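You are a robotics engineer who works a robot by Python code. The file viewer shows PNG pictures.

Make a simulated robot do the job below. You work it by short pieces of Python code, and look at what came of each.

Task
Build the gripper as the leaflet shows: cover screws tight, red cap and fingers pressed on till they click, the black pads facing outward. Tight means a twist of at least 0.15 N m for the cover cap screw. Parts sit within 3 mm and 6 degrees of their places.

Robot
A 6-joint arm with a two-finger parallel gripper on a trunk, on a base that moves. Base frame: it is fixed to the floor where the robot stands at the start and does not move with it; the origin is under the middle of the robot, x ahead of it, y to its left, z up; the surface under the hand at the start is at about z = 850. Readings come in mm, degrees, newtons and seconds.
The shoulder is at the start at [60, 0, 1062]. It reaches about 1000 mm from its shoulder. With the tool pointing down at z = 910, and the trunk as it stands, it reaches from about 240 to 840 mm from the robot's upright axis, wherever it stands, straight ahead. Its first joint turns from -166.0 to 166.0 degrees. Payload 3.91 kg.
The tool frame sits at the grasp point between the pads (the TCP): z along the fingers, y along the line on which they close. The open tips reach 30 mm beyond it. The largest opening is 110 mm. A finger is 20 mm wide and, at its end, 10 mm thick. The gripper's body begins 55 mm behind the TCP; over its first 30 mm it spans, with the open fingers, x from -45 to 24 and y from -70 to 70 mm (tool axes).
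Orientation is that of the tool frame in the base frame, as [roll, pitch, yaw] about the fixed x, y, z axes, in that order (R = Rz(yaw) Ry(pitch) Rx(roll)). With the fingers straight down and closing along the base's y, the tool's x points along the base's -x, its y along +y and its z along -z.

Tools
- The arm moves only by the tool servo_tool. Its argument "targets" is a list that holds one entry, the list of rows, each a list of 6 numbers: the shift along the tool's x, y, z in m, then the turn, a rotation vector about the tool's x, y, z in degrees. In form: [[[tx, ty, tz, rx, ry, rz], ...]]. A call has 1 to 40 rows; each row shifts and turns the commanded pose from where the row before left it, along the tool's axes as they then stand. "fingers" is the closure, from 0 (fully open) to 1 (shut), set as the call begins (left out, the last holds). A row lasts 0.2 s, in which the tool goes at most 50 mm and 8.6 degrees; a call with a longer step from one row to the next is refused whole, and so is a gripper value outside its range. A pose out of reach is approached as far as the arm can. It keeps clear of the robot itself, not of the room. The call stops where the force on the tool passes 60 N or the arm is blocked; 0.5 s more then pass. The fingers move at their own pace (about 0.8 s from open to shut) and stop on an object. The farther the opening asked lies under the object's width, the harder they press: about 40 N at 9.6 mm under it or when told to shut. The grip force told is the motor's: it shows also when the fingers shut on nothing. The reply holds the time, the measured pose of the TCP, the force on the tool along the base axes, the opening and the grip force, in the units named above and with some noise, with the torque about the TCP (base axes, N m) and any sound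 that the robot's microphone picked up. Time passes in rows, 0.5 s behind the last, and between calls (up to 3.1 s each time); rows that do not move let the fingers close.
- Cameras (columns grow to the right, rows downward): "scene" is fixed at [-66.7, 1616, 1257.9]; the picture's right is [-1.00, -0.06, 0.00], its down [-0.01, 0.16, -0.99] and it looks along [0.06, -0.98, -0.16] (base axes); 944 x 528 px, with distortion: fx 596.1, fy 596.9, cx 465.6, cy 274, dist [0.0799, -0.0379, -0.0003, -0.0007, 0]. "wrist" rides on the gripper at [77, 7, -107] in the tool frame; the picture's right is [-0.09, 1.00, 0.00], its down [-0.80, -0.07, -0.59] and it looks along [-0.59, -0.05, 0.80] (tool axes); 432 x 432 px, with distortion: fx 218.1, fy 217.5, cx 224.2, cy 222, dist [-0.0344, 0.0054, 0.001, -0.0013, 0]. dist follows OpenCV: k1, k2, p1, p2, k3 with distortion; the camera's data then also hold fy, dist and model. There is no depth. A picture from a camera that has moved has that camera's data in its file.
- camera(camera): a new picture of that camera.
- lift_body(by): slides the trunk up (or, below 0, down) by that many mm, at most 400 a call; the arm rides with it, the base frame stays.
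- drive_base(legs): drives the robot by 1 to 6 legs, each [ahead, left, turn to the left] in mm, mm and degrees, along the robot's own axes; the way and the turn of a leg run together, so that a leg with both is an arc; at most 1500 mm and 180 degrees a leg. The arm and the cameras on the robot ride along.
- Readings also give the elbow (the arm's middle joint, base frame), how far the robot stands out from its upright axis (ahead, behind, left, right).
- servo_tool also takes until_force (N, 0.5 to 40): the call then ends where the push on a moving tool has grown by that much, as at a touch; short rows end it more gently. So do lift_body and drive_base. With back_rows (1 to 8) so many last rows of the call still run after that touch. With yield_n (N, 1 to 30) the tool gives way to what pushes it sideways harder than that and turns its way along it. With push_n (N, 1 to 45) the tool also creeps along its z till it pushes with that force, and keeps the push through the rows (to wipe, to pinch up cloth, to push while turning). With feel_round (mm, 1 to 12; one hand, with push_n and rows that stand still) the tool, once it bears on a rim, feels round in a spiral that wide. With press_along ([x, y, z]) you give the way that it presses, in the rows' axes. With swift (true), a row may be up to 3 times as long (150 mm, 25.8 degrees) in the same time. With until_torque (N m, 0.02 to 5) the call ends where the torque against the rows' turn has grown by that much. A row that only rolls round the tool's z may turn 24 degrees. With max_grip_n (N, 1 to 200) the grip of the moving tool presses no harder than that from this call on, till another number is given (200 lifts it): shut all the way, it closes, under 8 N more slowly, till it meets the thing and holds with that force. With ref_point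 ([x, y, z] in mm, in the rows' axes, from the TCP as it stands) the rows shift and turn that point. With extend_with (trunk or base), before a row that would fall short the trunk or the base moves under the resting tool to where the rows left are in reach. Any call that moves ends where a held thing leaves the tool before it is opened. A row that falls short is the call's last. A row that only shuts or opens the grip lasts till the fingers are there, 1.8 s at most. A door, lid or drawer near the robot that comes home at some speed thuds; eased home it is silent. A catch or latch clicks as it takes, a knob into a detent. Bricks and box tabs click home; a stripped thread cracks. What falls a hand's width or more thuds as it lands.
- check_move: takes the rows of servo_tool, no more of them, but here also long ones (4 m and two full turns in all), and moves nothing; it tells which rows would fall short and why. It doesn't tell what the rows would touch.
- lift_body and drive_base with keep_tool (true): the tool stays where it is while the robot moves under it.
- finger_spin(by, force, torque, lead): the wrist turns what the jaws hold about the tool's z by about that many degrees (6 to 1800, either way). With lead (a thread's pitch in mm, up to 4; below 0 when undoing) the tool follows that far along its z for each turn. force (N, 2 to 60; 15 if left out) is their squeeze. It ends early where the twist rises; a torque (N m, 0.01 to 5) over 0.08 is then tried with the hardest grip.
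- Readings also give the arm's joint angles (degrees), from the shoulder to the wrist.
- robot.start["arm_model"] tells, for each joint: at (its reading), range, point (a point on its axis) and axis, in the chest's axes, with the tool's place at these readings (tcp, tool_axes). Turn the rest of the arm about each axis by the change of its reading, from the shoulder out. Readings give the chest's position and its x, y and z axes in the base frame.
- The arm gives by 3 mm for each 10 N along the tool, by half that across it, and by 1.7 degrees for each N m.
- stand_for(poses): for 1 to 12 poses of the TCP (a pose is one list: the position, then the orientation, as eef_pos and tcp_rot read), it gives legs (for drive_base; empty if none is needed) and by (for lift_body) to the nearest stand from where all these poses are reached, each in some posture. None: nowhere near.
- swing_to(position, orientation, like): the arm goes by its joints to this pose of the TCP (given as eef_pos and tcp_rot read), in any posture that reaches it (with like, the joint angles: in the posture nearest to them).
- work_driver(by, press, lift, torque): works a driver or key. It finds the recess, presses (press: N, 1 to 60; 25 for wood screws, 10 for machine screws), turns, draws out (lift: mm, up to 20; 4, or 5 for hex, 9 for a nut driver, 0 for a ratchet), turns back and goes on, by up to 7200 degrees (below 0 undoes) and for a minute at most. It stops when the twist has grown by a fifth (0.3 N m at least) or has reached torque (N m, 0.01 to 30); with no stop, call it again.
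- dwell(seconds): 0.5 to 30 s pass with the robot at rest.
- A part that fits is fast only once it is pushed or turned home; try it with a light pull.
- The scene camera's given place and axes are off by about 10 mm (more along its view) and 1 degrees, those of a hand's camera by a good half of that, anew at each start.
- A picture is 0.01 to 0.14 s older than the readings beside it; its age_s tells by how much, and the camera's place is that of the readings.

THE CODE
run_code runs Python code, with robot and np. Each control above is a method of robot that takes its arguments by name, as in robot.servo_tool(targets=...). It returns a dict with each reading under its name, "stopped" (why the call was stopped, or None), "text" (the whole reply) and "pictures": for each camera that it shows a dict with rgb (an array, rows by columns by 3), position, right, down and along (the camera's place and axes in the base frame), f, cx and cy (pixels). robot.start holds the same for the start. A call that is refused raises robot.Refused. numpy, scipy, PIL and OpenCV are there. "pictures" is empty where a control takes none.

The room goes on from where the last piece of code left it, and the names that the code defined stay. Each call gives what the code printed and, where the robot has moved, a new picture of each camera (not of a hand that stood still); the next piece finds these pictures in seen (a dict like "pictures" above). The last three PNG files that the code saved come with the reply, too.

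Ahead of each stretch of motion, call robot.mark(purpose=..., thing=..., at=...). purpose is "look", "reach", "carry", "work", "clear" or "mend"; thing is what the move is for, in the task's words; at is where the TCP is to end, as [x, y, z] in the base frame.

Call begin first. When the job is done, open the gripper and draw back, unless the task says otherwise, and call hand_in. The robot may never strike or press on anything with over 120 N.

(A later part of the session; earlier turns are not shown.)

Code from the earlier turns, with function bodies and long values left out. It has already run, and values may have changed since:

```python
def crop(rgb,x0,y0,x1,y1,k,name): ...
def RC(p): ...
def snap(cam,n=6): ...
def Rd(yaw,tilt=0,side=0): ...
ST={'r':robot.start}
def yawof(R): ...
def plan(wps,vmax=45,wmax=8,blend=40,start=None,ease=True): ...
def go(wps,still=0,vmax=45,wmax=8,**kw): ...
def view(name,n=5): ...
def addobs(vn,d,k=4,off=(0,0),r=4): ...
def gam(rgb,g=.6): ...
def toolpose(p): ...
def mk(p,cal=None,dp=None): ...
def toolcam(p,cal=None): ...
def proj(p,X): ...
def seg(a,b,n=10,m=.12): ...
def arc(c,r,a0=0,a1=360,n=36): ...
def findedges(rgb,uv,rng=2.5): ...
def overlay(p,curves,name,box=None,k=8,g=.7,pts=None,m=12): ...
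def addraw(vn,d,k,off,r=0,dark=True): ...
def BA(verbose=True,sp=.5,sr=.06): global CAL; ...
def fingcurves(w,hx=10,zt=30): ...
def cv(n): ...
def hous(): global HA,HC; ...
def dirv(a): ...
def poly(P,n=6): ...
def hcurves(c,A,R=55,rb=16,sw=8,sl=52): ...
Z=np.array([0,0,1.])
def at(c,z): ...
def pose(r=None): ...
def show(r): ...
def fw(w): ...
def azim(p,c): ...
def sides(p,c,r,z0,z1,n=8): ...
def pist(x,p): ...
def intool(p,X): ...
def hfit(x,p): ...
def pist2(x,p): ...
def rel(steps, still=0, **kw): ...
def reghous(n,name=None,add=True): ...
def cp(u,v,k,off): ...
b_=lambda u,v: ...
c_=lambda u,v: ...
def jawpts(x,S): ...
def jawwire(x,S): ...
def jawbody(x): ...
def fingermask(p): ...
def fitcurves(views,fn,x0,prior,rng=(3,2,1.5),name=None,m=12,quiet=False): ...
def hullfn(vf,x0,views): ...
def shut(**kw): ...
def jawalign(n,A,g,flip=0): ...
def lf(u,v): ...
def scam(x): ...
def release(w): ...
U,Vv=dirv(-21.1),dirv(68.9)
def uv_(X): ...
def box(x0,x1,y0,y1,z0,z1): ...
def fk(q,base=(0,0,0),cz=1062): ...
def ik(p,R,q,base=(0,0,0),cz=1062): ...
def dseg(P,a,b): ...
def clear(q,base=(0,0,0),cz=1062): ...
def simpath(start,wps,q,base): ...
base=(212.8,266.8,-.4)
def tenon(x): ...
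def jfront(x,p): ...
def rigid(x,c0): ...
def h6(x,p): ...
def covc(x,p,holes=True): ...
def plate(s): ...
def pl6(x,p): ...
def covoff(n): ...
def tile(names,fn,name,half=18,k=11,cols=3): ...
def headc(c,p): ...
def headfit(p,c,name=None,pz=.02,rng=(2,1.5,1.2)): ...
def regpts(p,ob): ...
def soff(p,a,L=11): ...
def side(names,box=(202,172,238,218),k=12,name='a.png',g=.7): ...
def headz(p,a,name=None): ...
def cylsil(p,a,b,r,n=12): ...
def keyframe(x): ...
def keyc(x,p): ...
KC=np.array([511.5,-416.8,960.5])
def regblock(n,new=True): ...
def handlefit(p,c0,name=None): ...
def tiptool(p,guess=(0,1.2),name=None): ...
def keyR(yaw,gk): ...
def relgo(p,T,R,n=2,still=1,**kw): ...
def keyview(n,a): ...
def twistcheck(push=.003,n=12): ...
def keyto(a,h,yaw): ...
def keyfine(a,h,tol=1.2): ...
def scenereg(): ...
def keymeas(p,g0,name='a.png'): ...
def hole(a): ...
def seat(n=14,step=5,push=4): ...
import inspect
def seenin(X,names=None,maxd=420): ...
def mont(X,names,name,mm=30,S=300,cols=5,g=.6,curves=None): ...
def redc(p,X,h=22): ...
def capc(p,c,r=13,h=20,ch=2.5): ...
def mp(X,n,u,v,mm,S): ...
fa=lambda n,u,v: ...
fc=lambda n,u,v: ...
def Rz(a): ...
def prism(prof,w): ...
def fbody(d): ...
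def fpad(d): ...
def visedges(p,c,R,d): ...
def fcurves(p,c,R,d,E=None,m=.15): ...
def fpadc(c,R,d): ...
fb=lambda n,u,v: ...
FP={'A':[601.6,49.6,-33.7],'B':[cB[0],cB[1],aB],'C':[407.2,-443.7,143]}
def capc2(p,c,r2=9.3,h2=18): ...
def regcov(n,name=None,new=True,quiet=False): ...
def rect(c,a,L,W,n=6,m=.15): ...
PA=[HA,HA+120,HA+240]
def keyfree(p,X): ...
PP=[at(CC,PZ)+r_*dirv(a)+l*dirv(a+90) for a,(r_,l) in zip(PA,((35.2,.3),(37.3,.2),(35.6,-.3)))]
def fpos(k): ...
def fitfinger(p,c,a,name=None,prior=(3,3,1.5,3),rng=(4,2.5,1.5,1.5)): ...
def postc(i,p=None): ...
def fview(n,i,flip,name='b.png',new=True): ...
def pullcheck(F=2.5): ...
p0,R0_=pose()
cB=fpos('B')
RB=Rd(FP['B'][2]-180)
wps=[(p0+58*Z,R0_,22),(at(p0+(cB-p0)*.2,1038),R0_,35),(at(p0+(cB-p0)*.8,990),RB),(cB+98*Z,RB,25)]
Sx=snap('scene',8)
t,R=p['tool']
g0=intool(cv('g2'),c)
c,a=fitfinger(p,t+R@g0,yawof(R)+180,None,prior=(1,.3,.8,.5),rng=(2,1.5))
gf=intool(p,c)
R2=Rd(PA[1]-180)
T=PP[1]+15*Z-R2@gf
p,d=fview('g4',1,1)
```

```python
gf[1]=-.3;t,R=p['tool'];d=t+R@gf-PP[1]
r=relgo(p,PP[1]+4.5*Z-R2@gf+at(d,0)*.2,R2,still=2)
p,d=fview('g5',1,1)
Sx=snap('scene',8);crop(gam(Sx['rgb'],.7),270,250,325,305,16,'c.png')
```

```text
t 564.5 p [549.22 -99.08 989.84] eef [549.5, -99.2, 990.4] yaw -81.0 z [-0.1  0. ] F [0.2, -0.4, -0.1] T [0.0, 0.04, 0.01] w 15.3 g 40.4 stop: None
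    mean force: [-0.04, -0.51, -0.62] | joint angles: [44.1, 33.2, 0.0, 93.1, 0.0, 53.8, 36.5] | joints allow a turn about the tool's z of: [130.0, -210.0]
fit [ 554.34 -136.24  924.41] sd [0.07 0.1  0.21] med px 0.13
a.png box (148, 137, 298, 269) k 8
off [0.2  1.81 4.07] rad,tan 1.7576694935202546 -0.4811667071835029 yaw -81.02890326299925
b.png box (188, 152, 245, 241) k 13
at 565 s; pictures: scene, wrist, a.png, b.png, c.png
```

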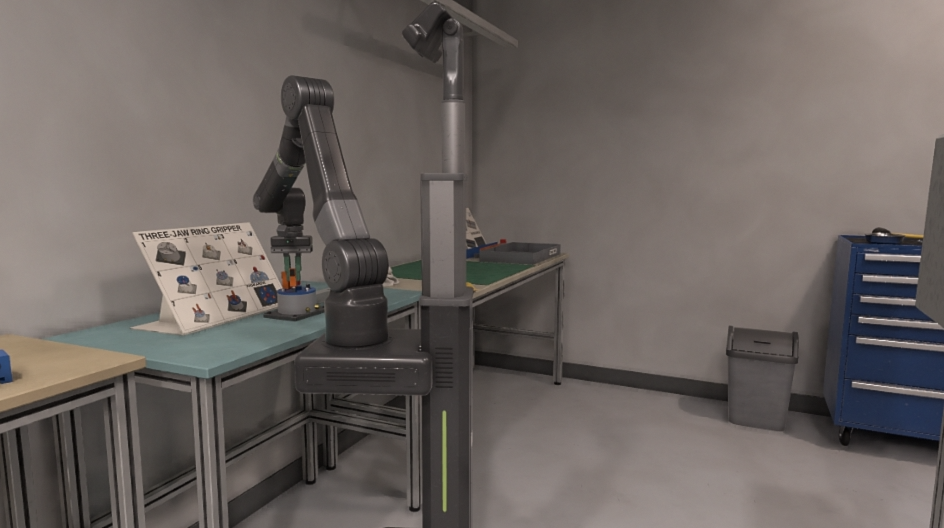

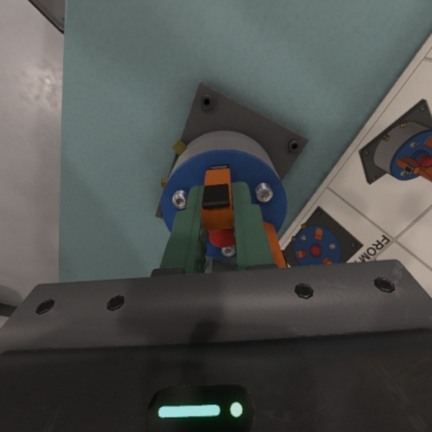

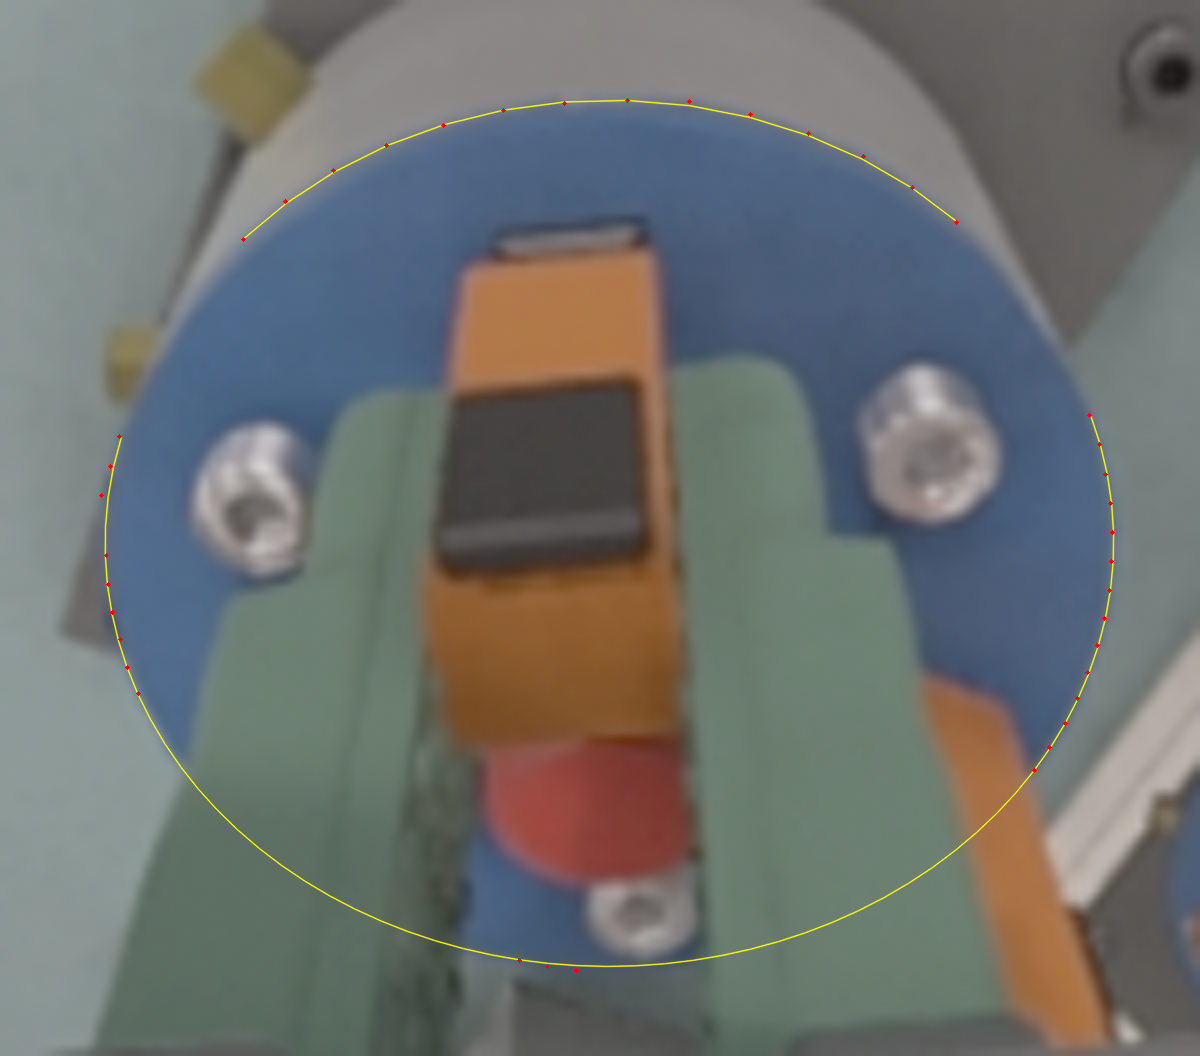

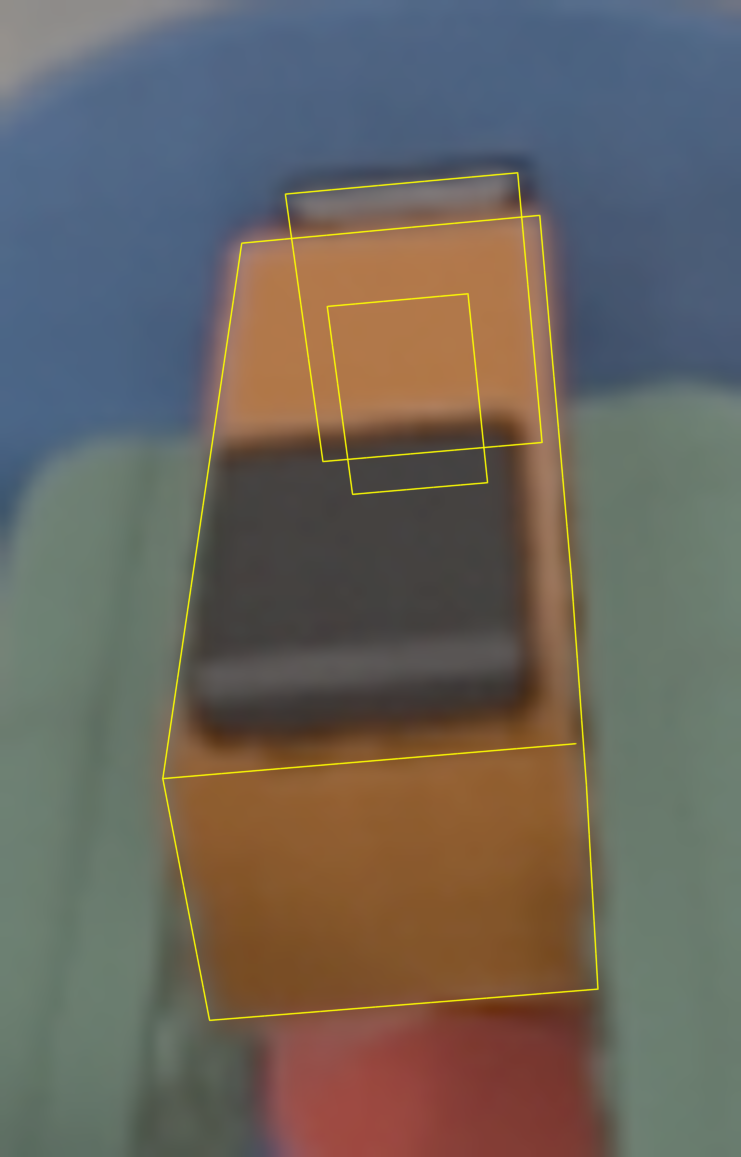

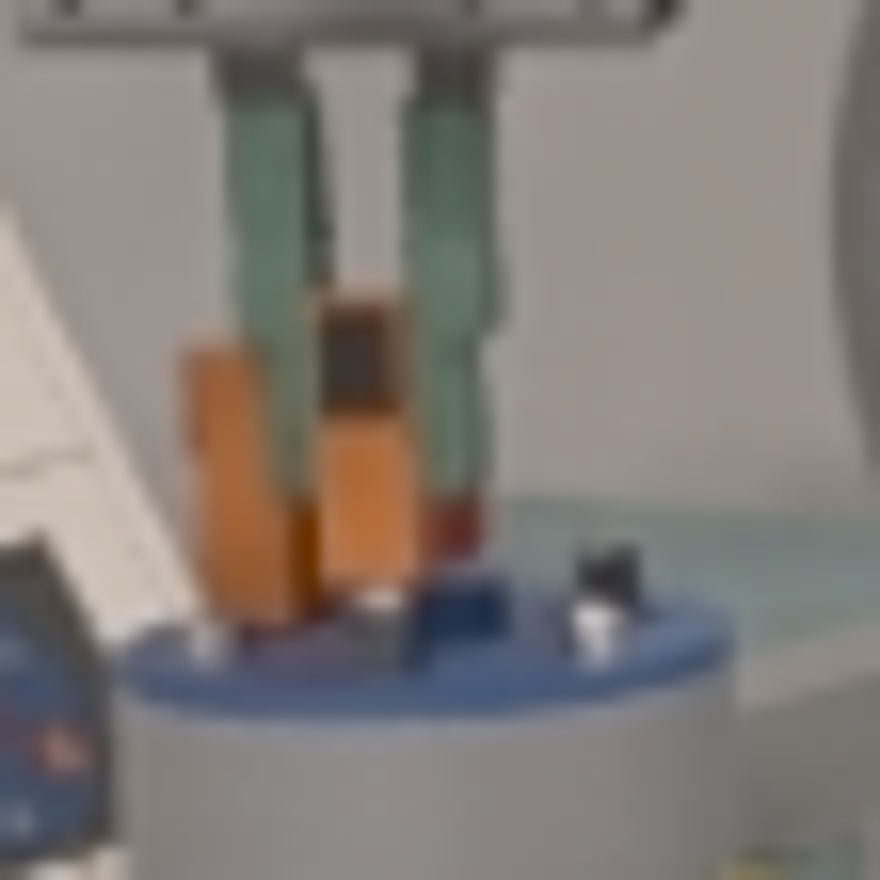

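```python
robot.mark(purpose='work',thing='second finger',at=[float(v) for v in PP[1]-13*Z-R2@gf])
e=-1.4*dirv(PA[1])+.4*dirv(PA[1]+90)
r=rel([(e[0],e[1],-1,2),(0,0,-22,11)],until_force=6)
p,d=fview('g6',1,1)
Sx=snap('scene',8);crop(gam(Sx['rgb'],.7),270,250,325,305,16,'c.png')
```

```text
t 566.5 p [ 548.25 -100.92  982.18] eef [548.8, -101.6, 984.3] yaw -81.0 z [-0.1  0.2] F [2.4, 1.9, -0.8] T [0.03, -0.1, -0.02] w 15.3 g 40.3 stop: stopped in row 7: the force on the tool changed by as much as was asked; the commanded pose now lies on the row's line, as far along as the tool got
    joint angles: [44.5, 34.0, 0.0, 93.1, 0.1, 53.0, 36.1] | joints allow a turn about the tool's z of: [130.0, -200.0] | stopped in row 7: the force on the tool changed by as much as was asked; the commanded pose now lies on the row's line, as far along as the tool got
fit [ 554.37 -135.16  922.72] sd [0.07 0.09 0.21] med px 0.08
a.png box (147, 136, 302, 271) k 7
off [-0.81 -0.94 -1.9 ] rad,tan -0.8027011316315877 0.9428375075436001 yaw -81.01190929510334
b.png box (188, 152, 245, 241) k 13
at 566 s; pictures: scene, wrist, a.png, b.png, c.png
```

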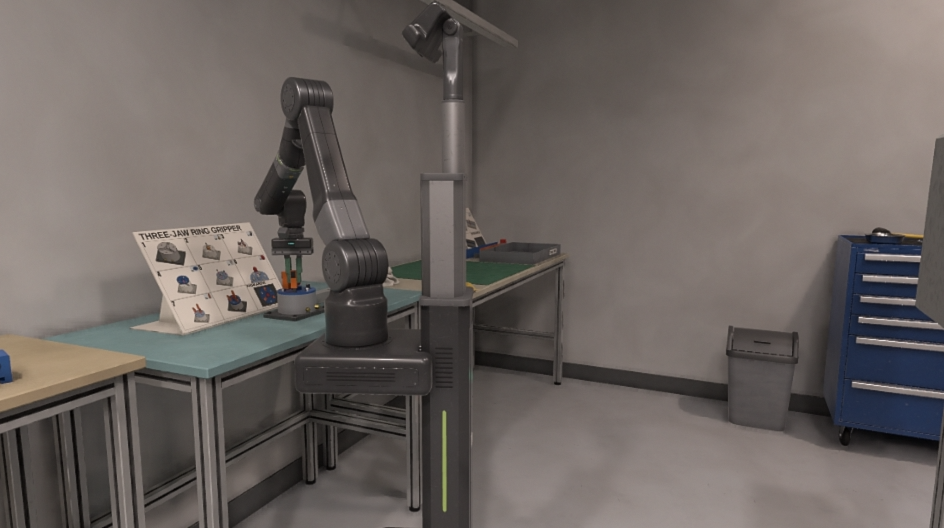

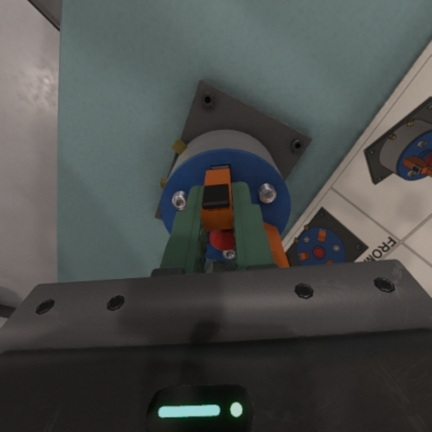

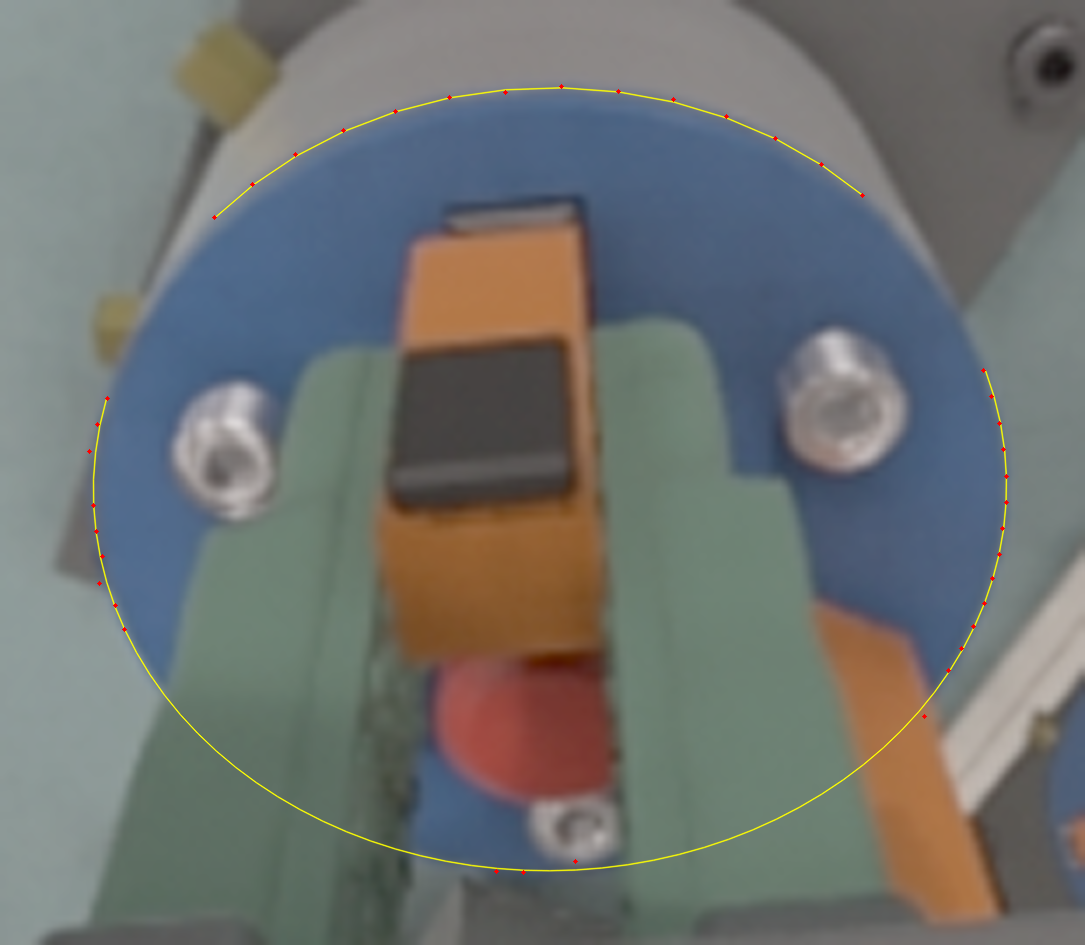

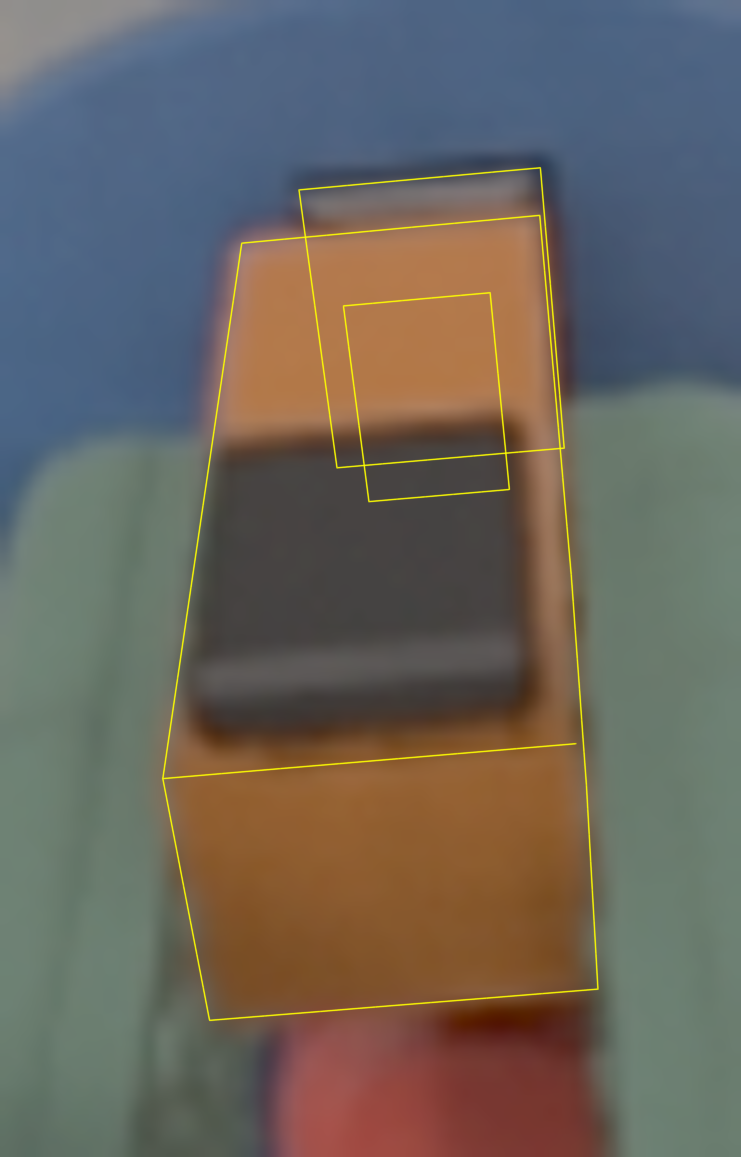

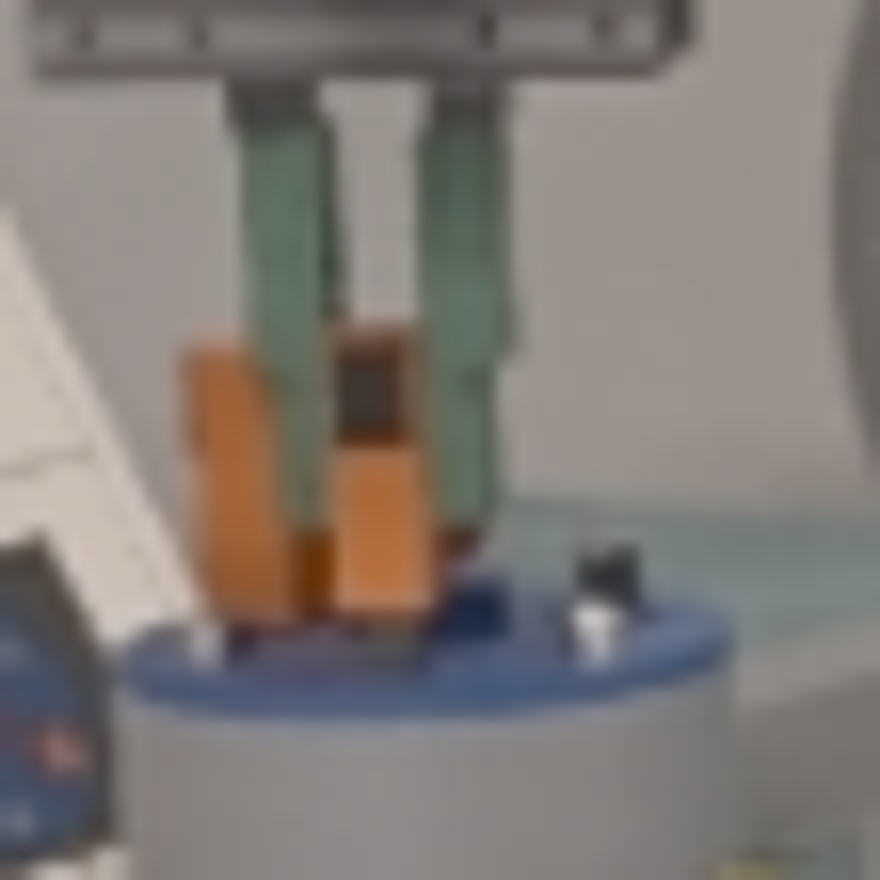

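```python
r=rel([(.85,.85,0,2),(0,0,-18,9)],until_force=12)
p,d=fview('g7',1,1)
Sx=snap('scene',8);crop(gam(Sx['rgb'],.7),270,250,325,305,16,'c.png')
```

```text
t 569.4 p [ 549.8  -100.54  970.73] eef [550.3, -101.1, 972.2] yaw -80.9 z [ 0.1 -0.2] F [-1.7, -0.3, 0.1] T [0.01, 0.1, 0.02] w 15.3 g 39.8 stop: stopped in row 11: the force on the tool changed by as much as was asked; the commanded pose now lies on the row's line, as far along as the tool got
    joint angles: [44.2, 35.0, 0.0, 93.9, -0.1, 50.7, 36.5] | joints allow a turn about the tool's z of: [130.0, -210.0] | heard: snap | stopped in row 11: the force on the tool changed by as much as was asked; the commanded pose now lies on the row's line, as far along as the tool got
fit [ 554.63 -135.46  922.83] sd [0.06 0.08 0.17] med px 0.09
a.png box (142, 141, 303, 280) k 7
off [  0.69  -0.59 -13.47] rad,tan -0.6863627384060205 -0.5933060957061196 yaw -80.88459105952805
b.png box (188, 156, 245, 241) k 14
at 569 s; pictures: scene, wrist, a.png, b.png, c.png
```

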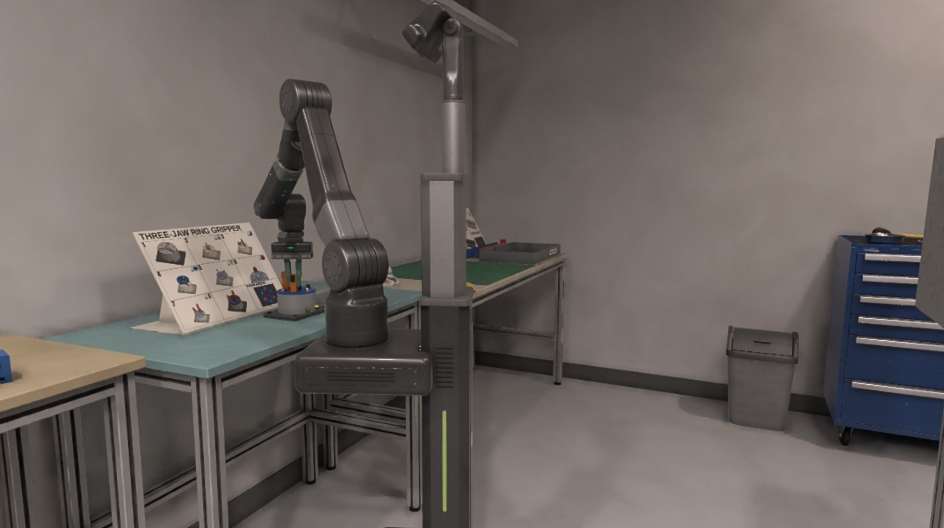

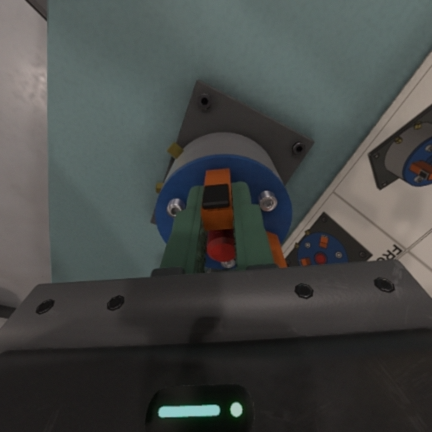

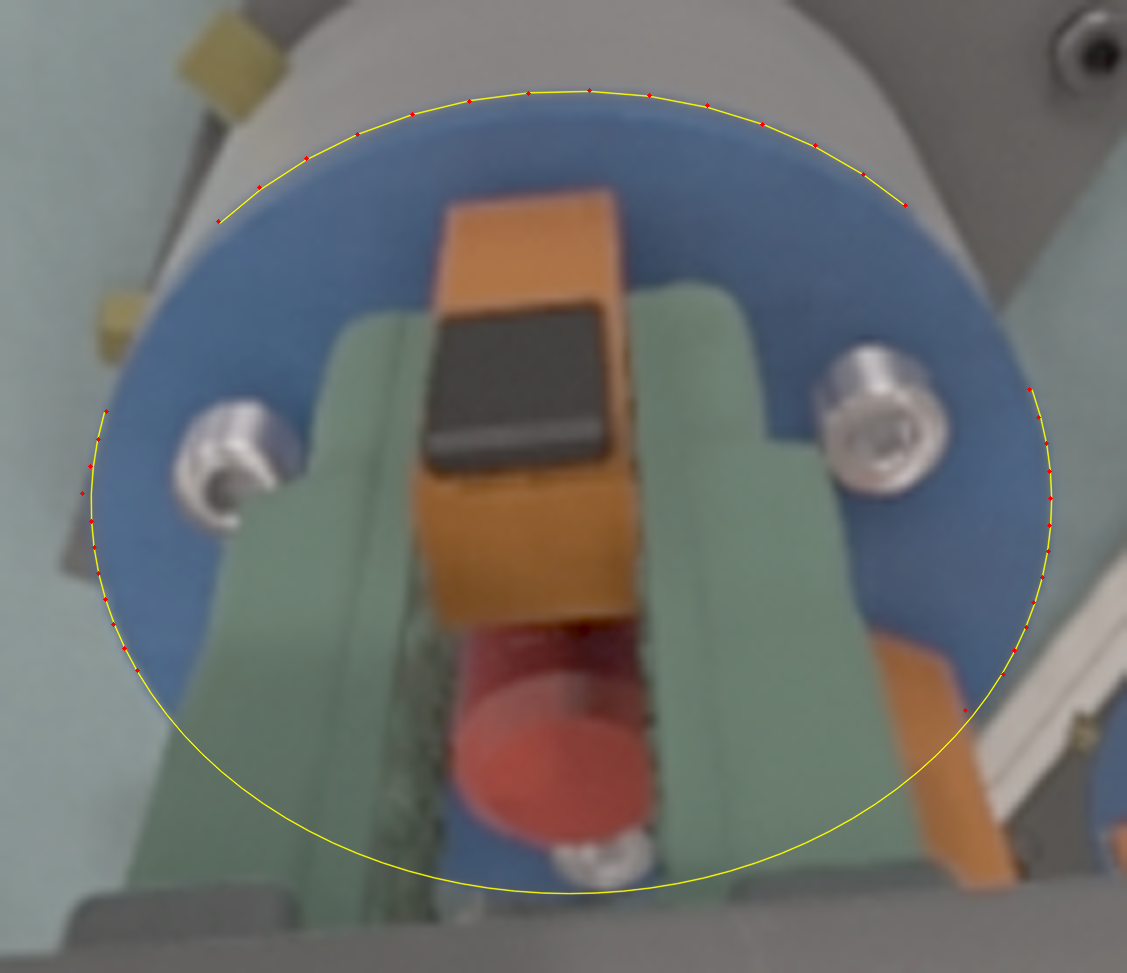

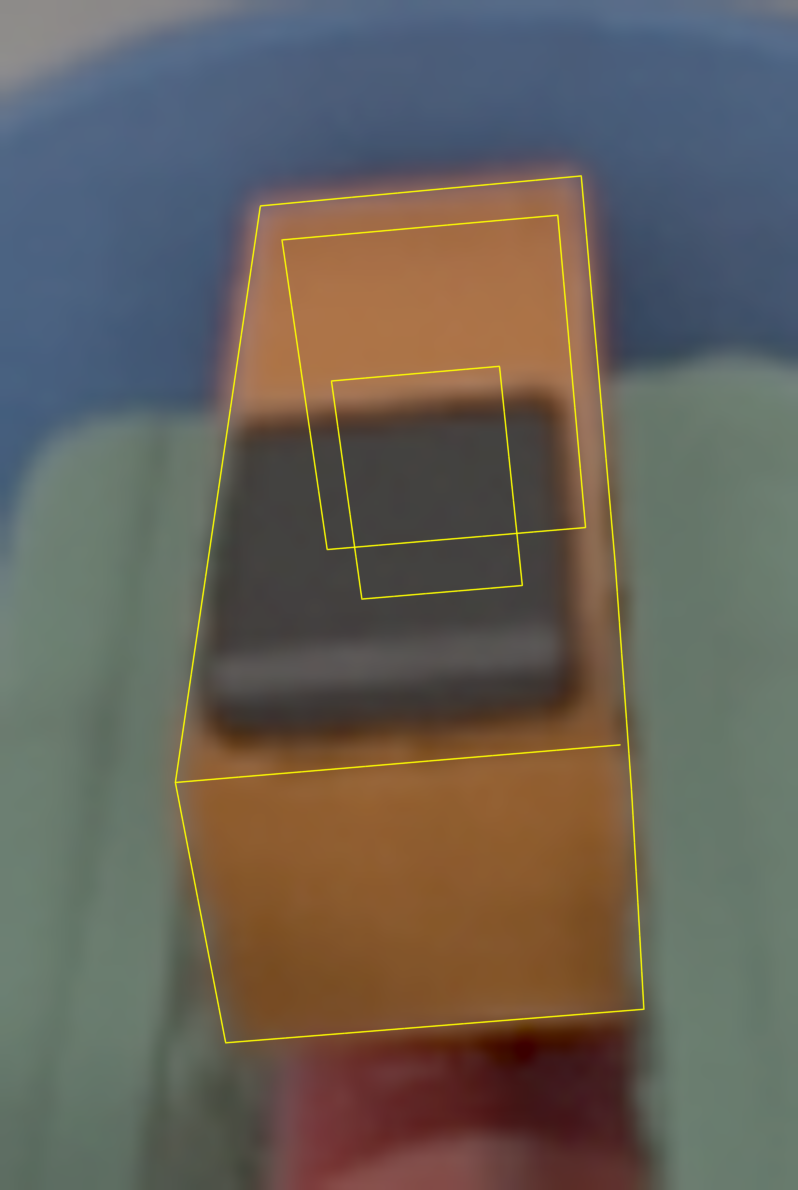

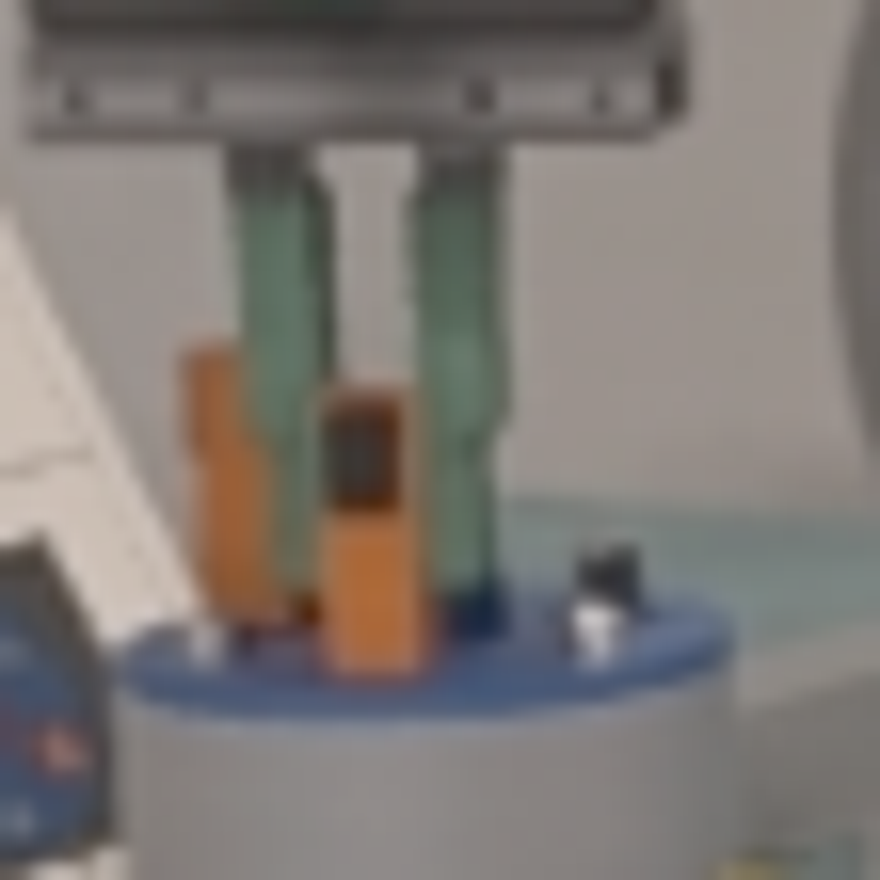

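```python
r=rel([(-.2,0,1.05,2)],still=3)
p,d=fview('g8',1,1)
p0,R0_=pose();cC=fpos('C');RC=Rd(FP['C'][2]-180)
wps=[(p0+60*Z,R0_,22),(at(p0+(cC-p0)*.3,1036),Rd(-68),35),(at(p0+(cC-p0)*.9,1000),RC),(cC+98*Z,RC,25)]
q=simpath(pose(),wps+[(cC+47*Z,RC)],np.array(ST['r']['joint angles']),base)
# key handle in the tool frame at the grasp of C
for s_ in(-42,0,42): print(RC.T@(KC+s_*U+9*Z-(cC+47*Z)))
```

```text
t 570.4 p [549.46 -99.78 972.13] eef [549.9, -100.6, 972.6] yaw -81.0 z [ 0.3 -0.1] F [0.3, 0.6, -3.1] T [0.06, 0.0, 0.0] w 15.3 g 40.0 stop: None
    mean force: [0.31, 0.03, -3.02] | joint angles: [44.3, 34.9, 0.0, 94.0, 0.1, 50.7, 36.3] | joints allow a turn about the tool's z of: [130.0, -210.0]
fit [ 554.72 -135.2   923.89] sd [0.06 0.09 0.18] med px 0.12
a.png box (143, 142, 303, 280) k 7
off [  0.39  -0.02 -13.13] rad,tan -0.08098516596228614 -0.38436404858790535 yaw -80.9886226642617
b.png box (188, 156, 245, 241) k 14
Traceback (most recent call last):
  File "code137", line 5, in <module>
    q=simpath(pose(),wps+[(cC+47*Z,RC)],np.array(ST['r']['joint angles']),base)
              ~~~~^^
  File "code13", line 3, in pose
    return toolpose(robot.camera(camera='wrist')['pictures']['wrist'])
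  File "code11", line 6, in toolpose
    R=RC(p)@cam_R.T;return np.array(p['position'])-R@CT0,R
      ~~^^^
TypeError: 'numpy.ndarray' object is not callable
at 570 s; pictures: scene, wrist, a.png, b.png
```

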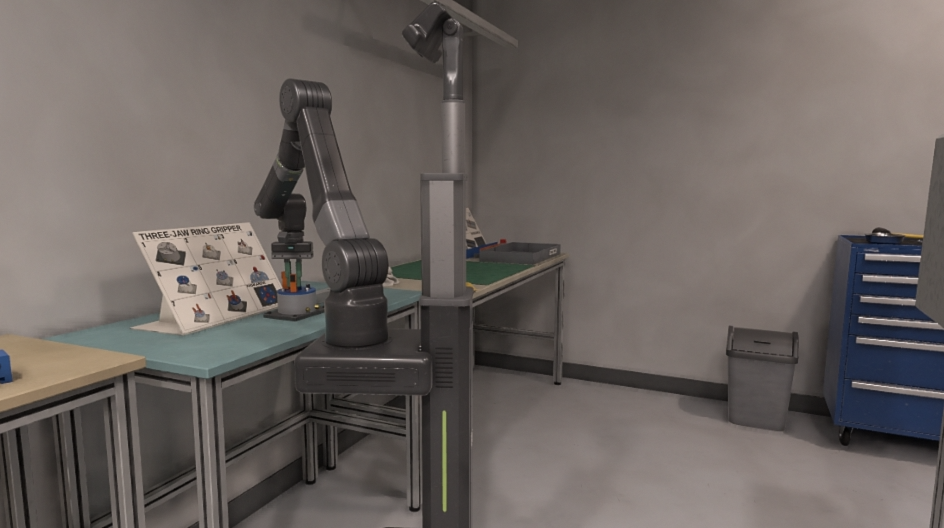

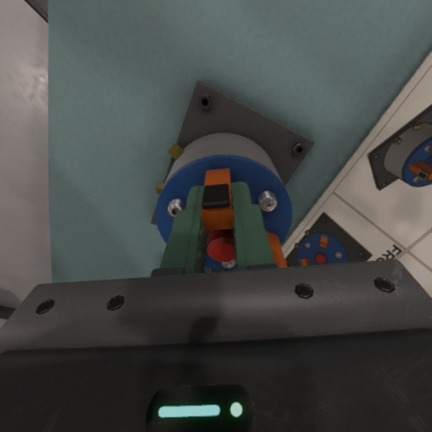

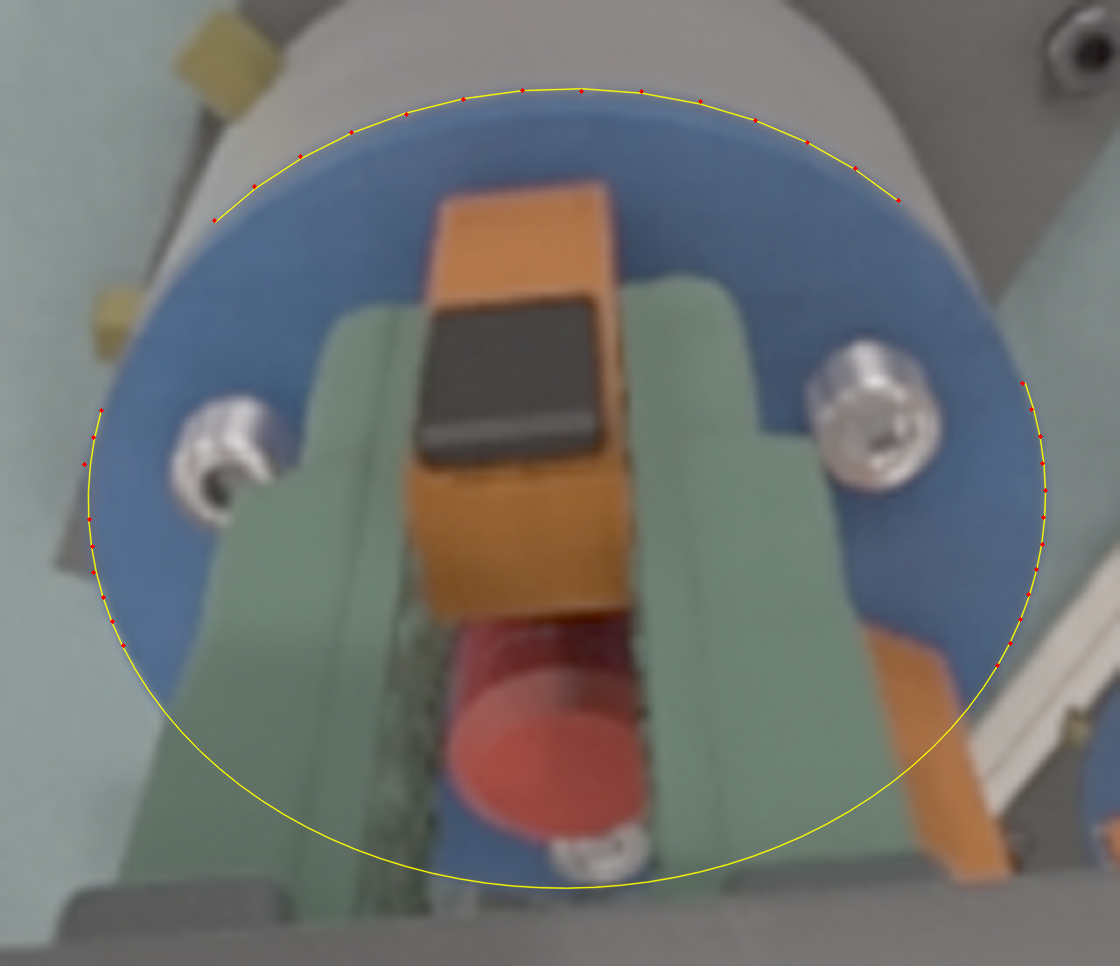

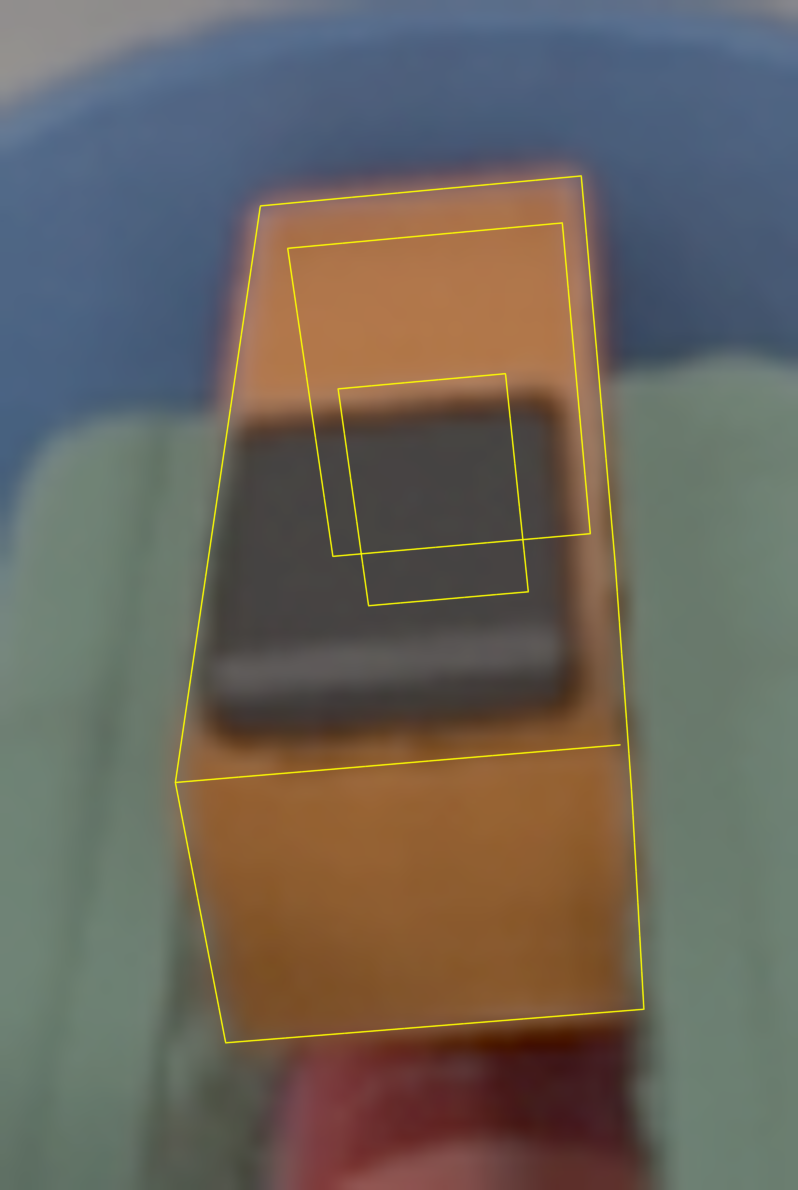

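```python
import linecache
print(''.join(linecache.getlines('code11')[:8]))
R3=Rd(FP['C'][2]-180)
src=[l for l in linecache.getlines('code11') if l.startswith('def RC') or l.startswith('RC=')]
print(src)
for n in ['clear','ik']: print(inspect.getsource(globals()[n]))
```

```text
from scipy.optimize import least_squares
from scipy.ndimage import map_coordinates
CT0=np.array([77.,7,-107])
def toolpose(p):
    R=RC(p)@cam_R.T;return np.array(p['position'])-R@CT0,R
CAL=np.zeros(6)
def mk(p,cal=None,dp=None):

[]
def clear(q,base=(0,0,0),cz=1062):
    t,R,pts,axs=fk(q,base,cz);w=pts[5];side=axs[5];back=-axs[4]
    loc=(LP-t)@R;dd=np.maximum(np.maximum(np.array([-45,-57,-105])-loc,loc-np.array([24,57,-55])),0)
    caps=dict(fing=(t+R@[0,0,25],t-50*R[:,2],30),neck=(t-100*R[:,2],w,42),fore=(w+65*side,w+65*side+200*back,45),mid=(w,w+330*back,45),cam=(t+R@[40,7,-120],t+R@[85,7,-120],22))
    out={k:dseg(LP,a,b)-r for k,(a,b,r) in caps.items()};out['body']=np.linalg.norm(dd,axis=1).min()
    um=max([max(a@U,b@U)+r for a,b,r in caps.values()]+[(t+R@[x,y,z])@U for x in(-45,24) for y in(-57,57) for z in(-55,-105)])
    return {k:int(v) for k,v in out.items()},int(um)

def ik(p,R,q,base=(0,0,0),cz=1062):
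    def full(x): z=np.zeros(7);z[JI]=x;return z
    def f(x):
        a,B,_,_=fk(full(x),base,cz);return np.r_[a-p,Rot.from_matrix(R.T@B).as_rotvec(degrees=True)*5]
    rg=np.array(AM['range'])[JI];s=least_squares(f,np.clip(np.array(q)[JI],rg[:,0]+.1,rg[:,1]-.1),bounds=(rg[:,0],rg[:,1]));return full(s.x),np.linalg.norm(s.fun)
at 570 s; pictures: none, as the robot has not moved
```

```python
src=[(i,l) for i in range(1,12) for l in linecache.getlines('code%d'%i) if 'def RC' in l or l.startswith('RC=')];print(src)
exec(src[-1][1])
print(pose())
p0,R0_=pose()
wps=[(p0+60*Z,R0_,22),(at(p0+(cC-p0)*.3,1036),Rd(-68),35),(at(p0+(cC-p0)*.9,1000),R3),(cC+98*Z,R3,25)]
q=simpath(pose(),wps+[(cC+47*Z,R3)],np.array(ST['r']['joint angles']),base)
for s_ in(-42,0,42): print(R3.T@(KC+s_*U+9*Z-(cC+47*Z)))
Sx=snap('scene',8);crop(gam(Sx['rgb'],.6),240,170,340,300,8,'c.png')
```

```text
[(2, 'def RC(p):\n')]
Traceback (most recent call last):
  File "code139", line 2, in <module>
    exec(src[-1][1])
    ~~~~^^^^^^^^^^^^
  File "<string>", line 1
    def RC(p):
              ^
IndentationError: expected an indented block after function definition on line 1
at 570 s; pictures: none, as the robot has not moved
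```

```python
ls=linecache.getlines('code2');i0=ls.index('def RC(p):\n');i1=i0+1
while ls[i1].startswith(' '): i1+=1
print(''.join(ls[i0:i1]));exec(''.join(ls[i0:i1]))
print(pose())
p0,R0_=pose()
wps=[(p0+60*Z,R0_,22),(at(p0+(cC-p0)*.3,1036),Rd(-68),35),(at(p0+(cC-p0)*.9,1000),R3),(cC+98*Z,R3,25)]
q=simpath(pose(),wps+[(cC+47*Z,R3)],np.array(ST['r']['joint angles']),base)
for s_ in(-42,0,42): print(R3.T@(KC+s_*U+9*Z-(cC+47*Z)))
Sx=snap('scene',8);crop(gam(Sx['rgb'],.6),240,170,340,300,8,'c.png')
```

```text
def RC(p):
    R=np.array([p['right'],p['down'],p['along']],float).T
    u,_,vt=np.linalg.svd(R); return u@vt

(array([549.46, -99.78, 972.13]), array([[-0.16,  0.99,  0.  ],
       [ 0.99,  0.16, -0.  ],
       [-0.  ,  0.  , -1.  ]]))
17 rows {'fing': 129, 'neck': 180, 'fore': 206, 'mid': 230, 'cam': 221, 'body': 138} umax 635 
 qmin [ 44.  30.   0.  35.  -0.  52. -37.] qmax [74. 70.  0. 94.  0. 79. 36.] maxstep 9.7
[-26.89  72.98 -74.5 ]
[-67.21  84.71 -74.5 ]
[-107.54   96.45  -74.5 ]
at 570 s; pictures: c.png
```

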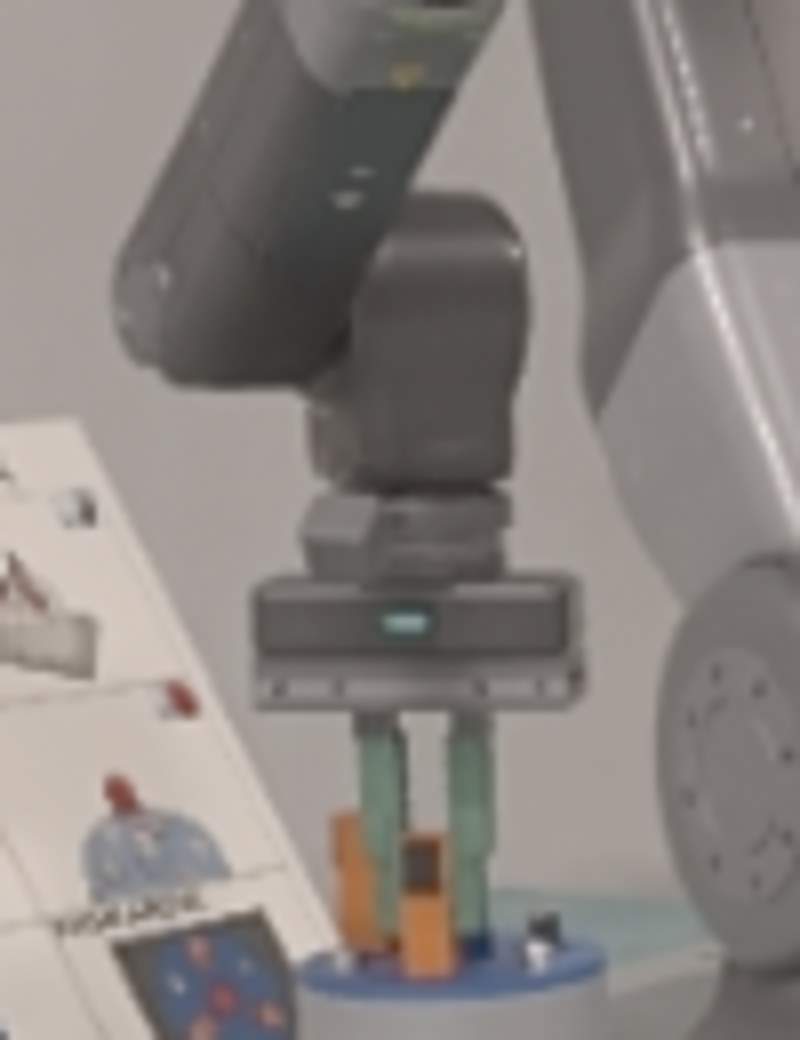

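```python
robot.mark(purpose='clear',thing='second finger',at=[float(v) for v in p0+60*Z])
show(release(32))
robot.mark(purpose='reach',thing='third finger',at=[float(v) for v in cC+50*Z])
wps=[(p0+62*Z,R0_,22),(at(p0+(cC-p0)*.3,1038),Rd(-68),35),(at(p0+(cC-p0)*.92,1012),R3),(cC+138*Z,R3,20)]
r=go(wps,still=2)
view('h1');p=cv('h1');t,R=p['tool']
c,a=fitfinger(p,cC,FP['C'][2],'a.png');print(intool(p,c),a-yawof(R))
overlay(p,cylsil(p,KC-42*U,KC+10*U,9)+[np.array([KC-42*U+9*(np.cos(w)*Vv+np.sin(w)*Z) for w in np.linspace(0,6.28,24)])],'b.png',m=25)
Sx=snap('scene',8);crop(gam(Sx['rgb'],.7),270,250,325,305,16,'c.png')
```

```text
t 571.2 p [ 550.32 -100.84  972.89] eef [549.9, -100.4, 972.4] yaw -81.0 z [ 0.2 -0.1] F [0.0, 0.0, 0.8] T [0.0, 0.03, 0.03] w 32.4 g 0.0 stop: None
    mean force: [-0.1, 0.13, -1.23] | joint angles: [44.3, 34.9, 0.0, 93.9, 0.1, 51.0, 36.2] | joints allow a turn about the tool's z of: [130.0, -210.0]
t 574.9 p [ 402.26 -443.8   985.6 ] eef [402.4, -442.2, 985.9] yaw -37.5 z [-0.1  0.1] F [0.5, 0.3, -0.7] T [-0.01, 0.02, 0.0] w 32.4 g 0.0 stop: None
    mean force: [0.24, -0.07, -0.31] | joint angles: [73.9, 64.4, 0.0, 33.6, 0.0, 81.9, -36.7] | joints allow a turn about the tool's z of: [210.0, -130.0]
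fit [ 406.24 -444.96  846.67  143.27] sd [0.23 0.22 0.85 0.8 ] med px 0.13
a.png box (199, 127, 243, 182) k 14
[ -4.22   1.45 138.92] 180.73967342110328
b.png box (291, 193, 372, 297) k 11
at 575 s; pictures: scene, wrist, a.png, b.png, c.png
```

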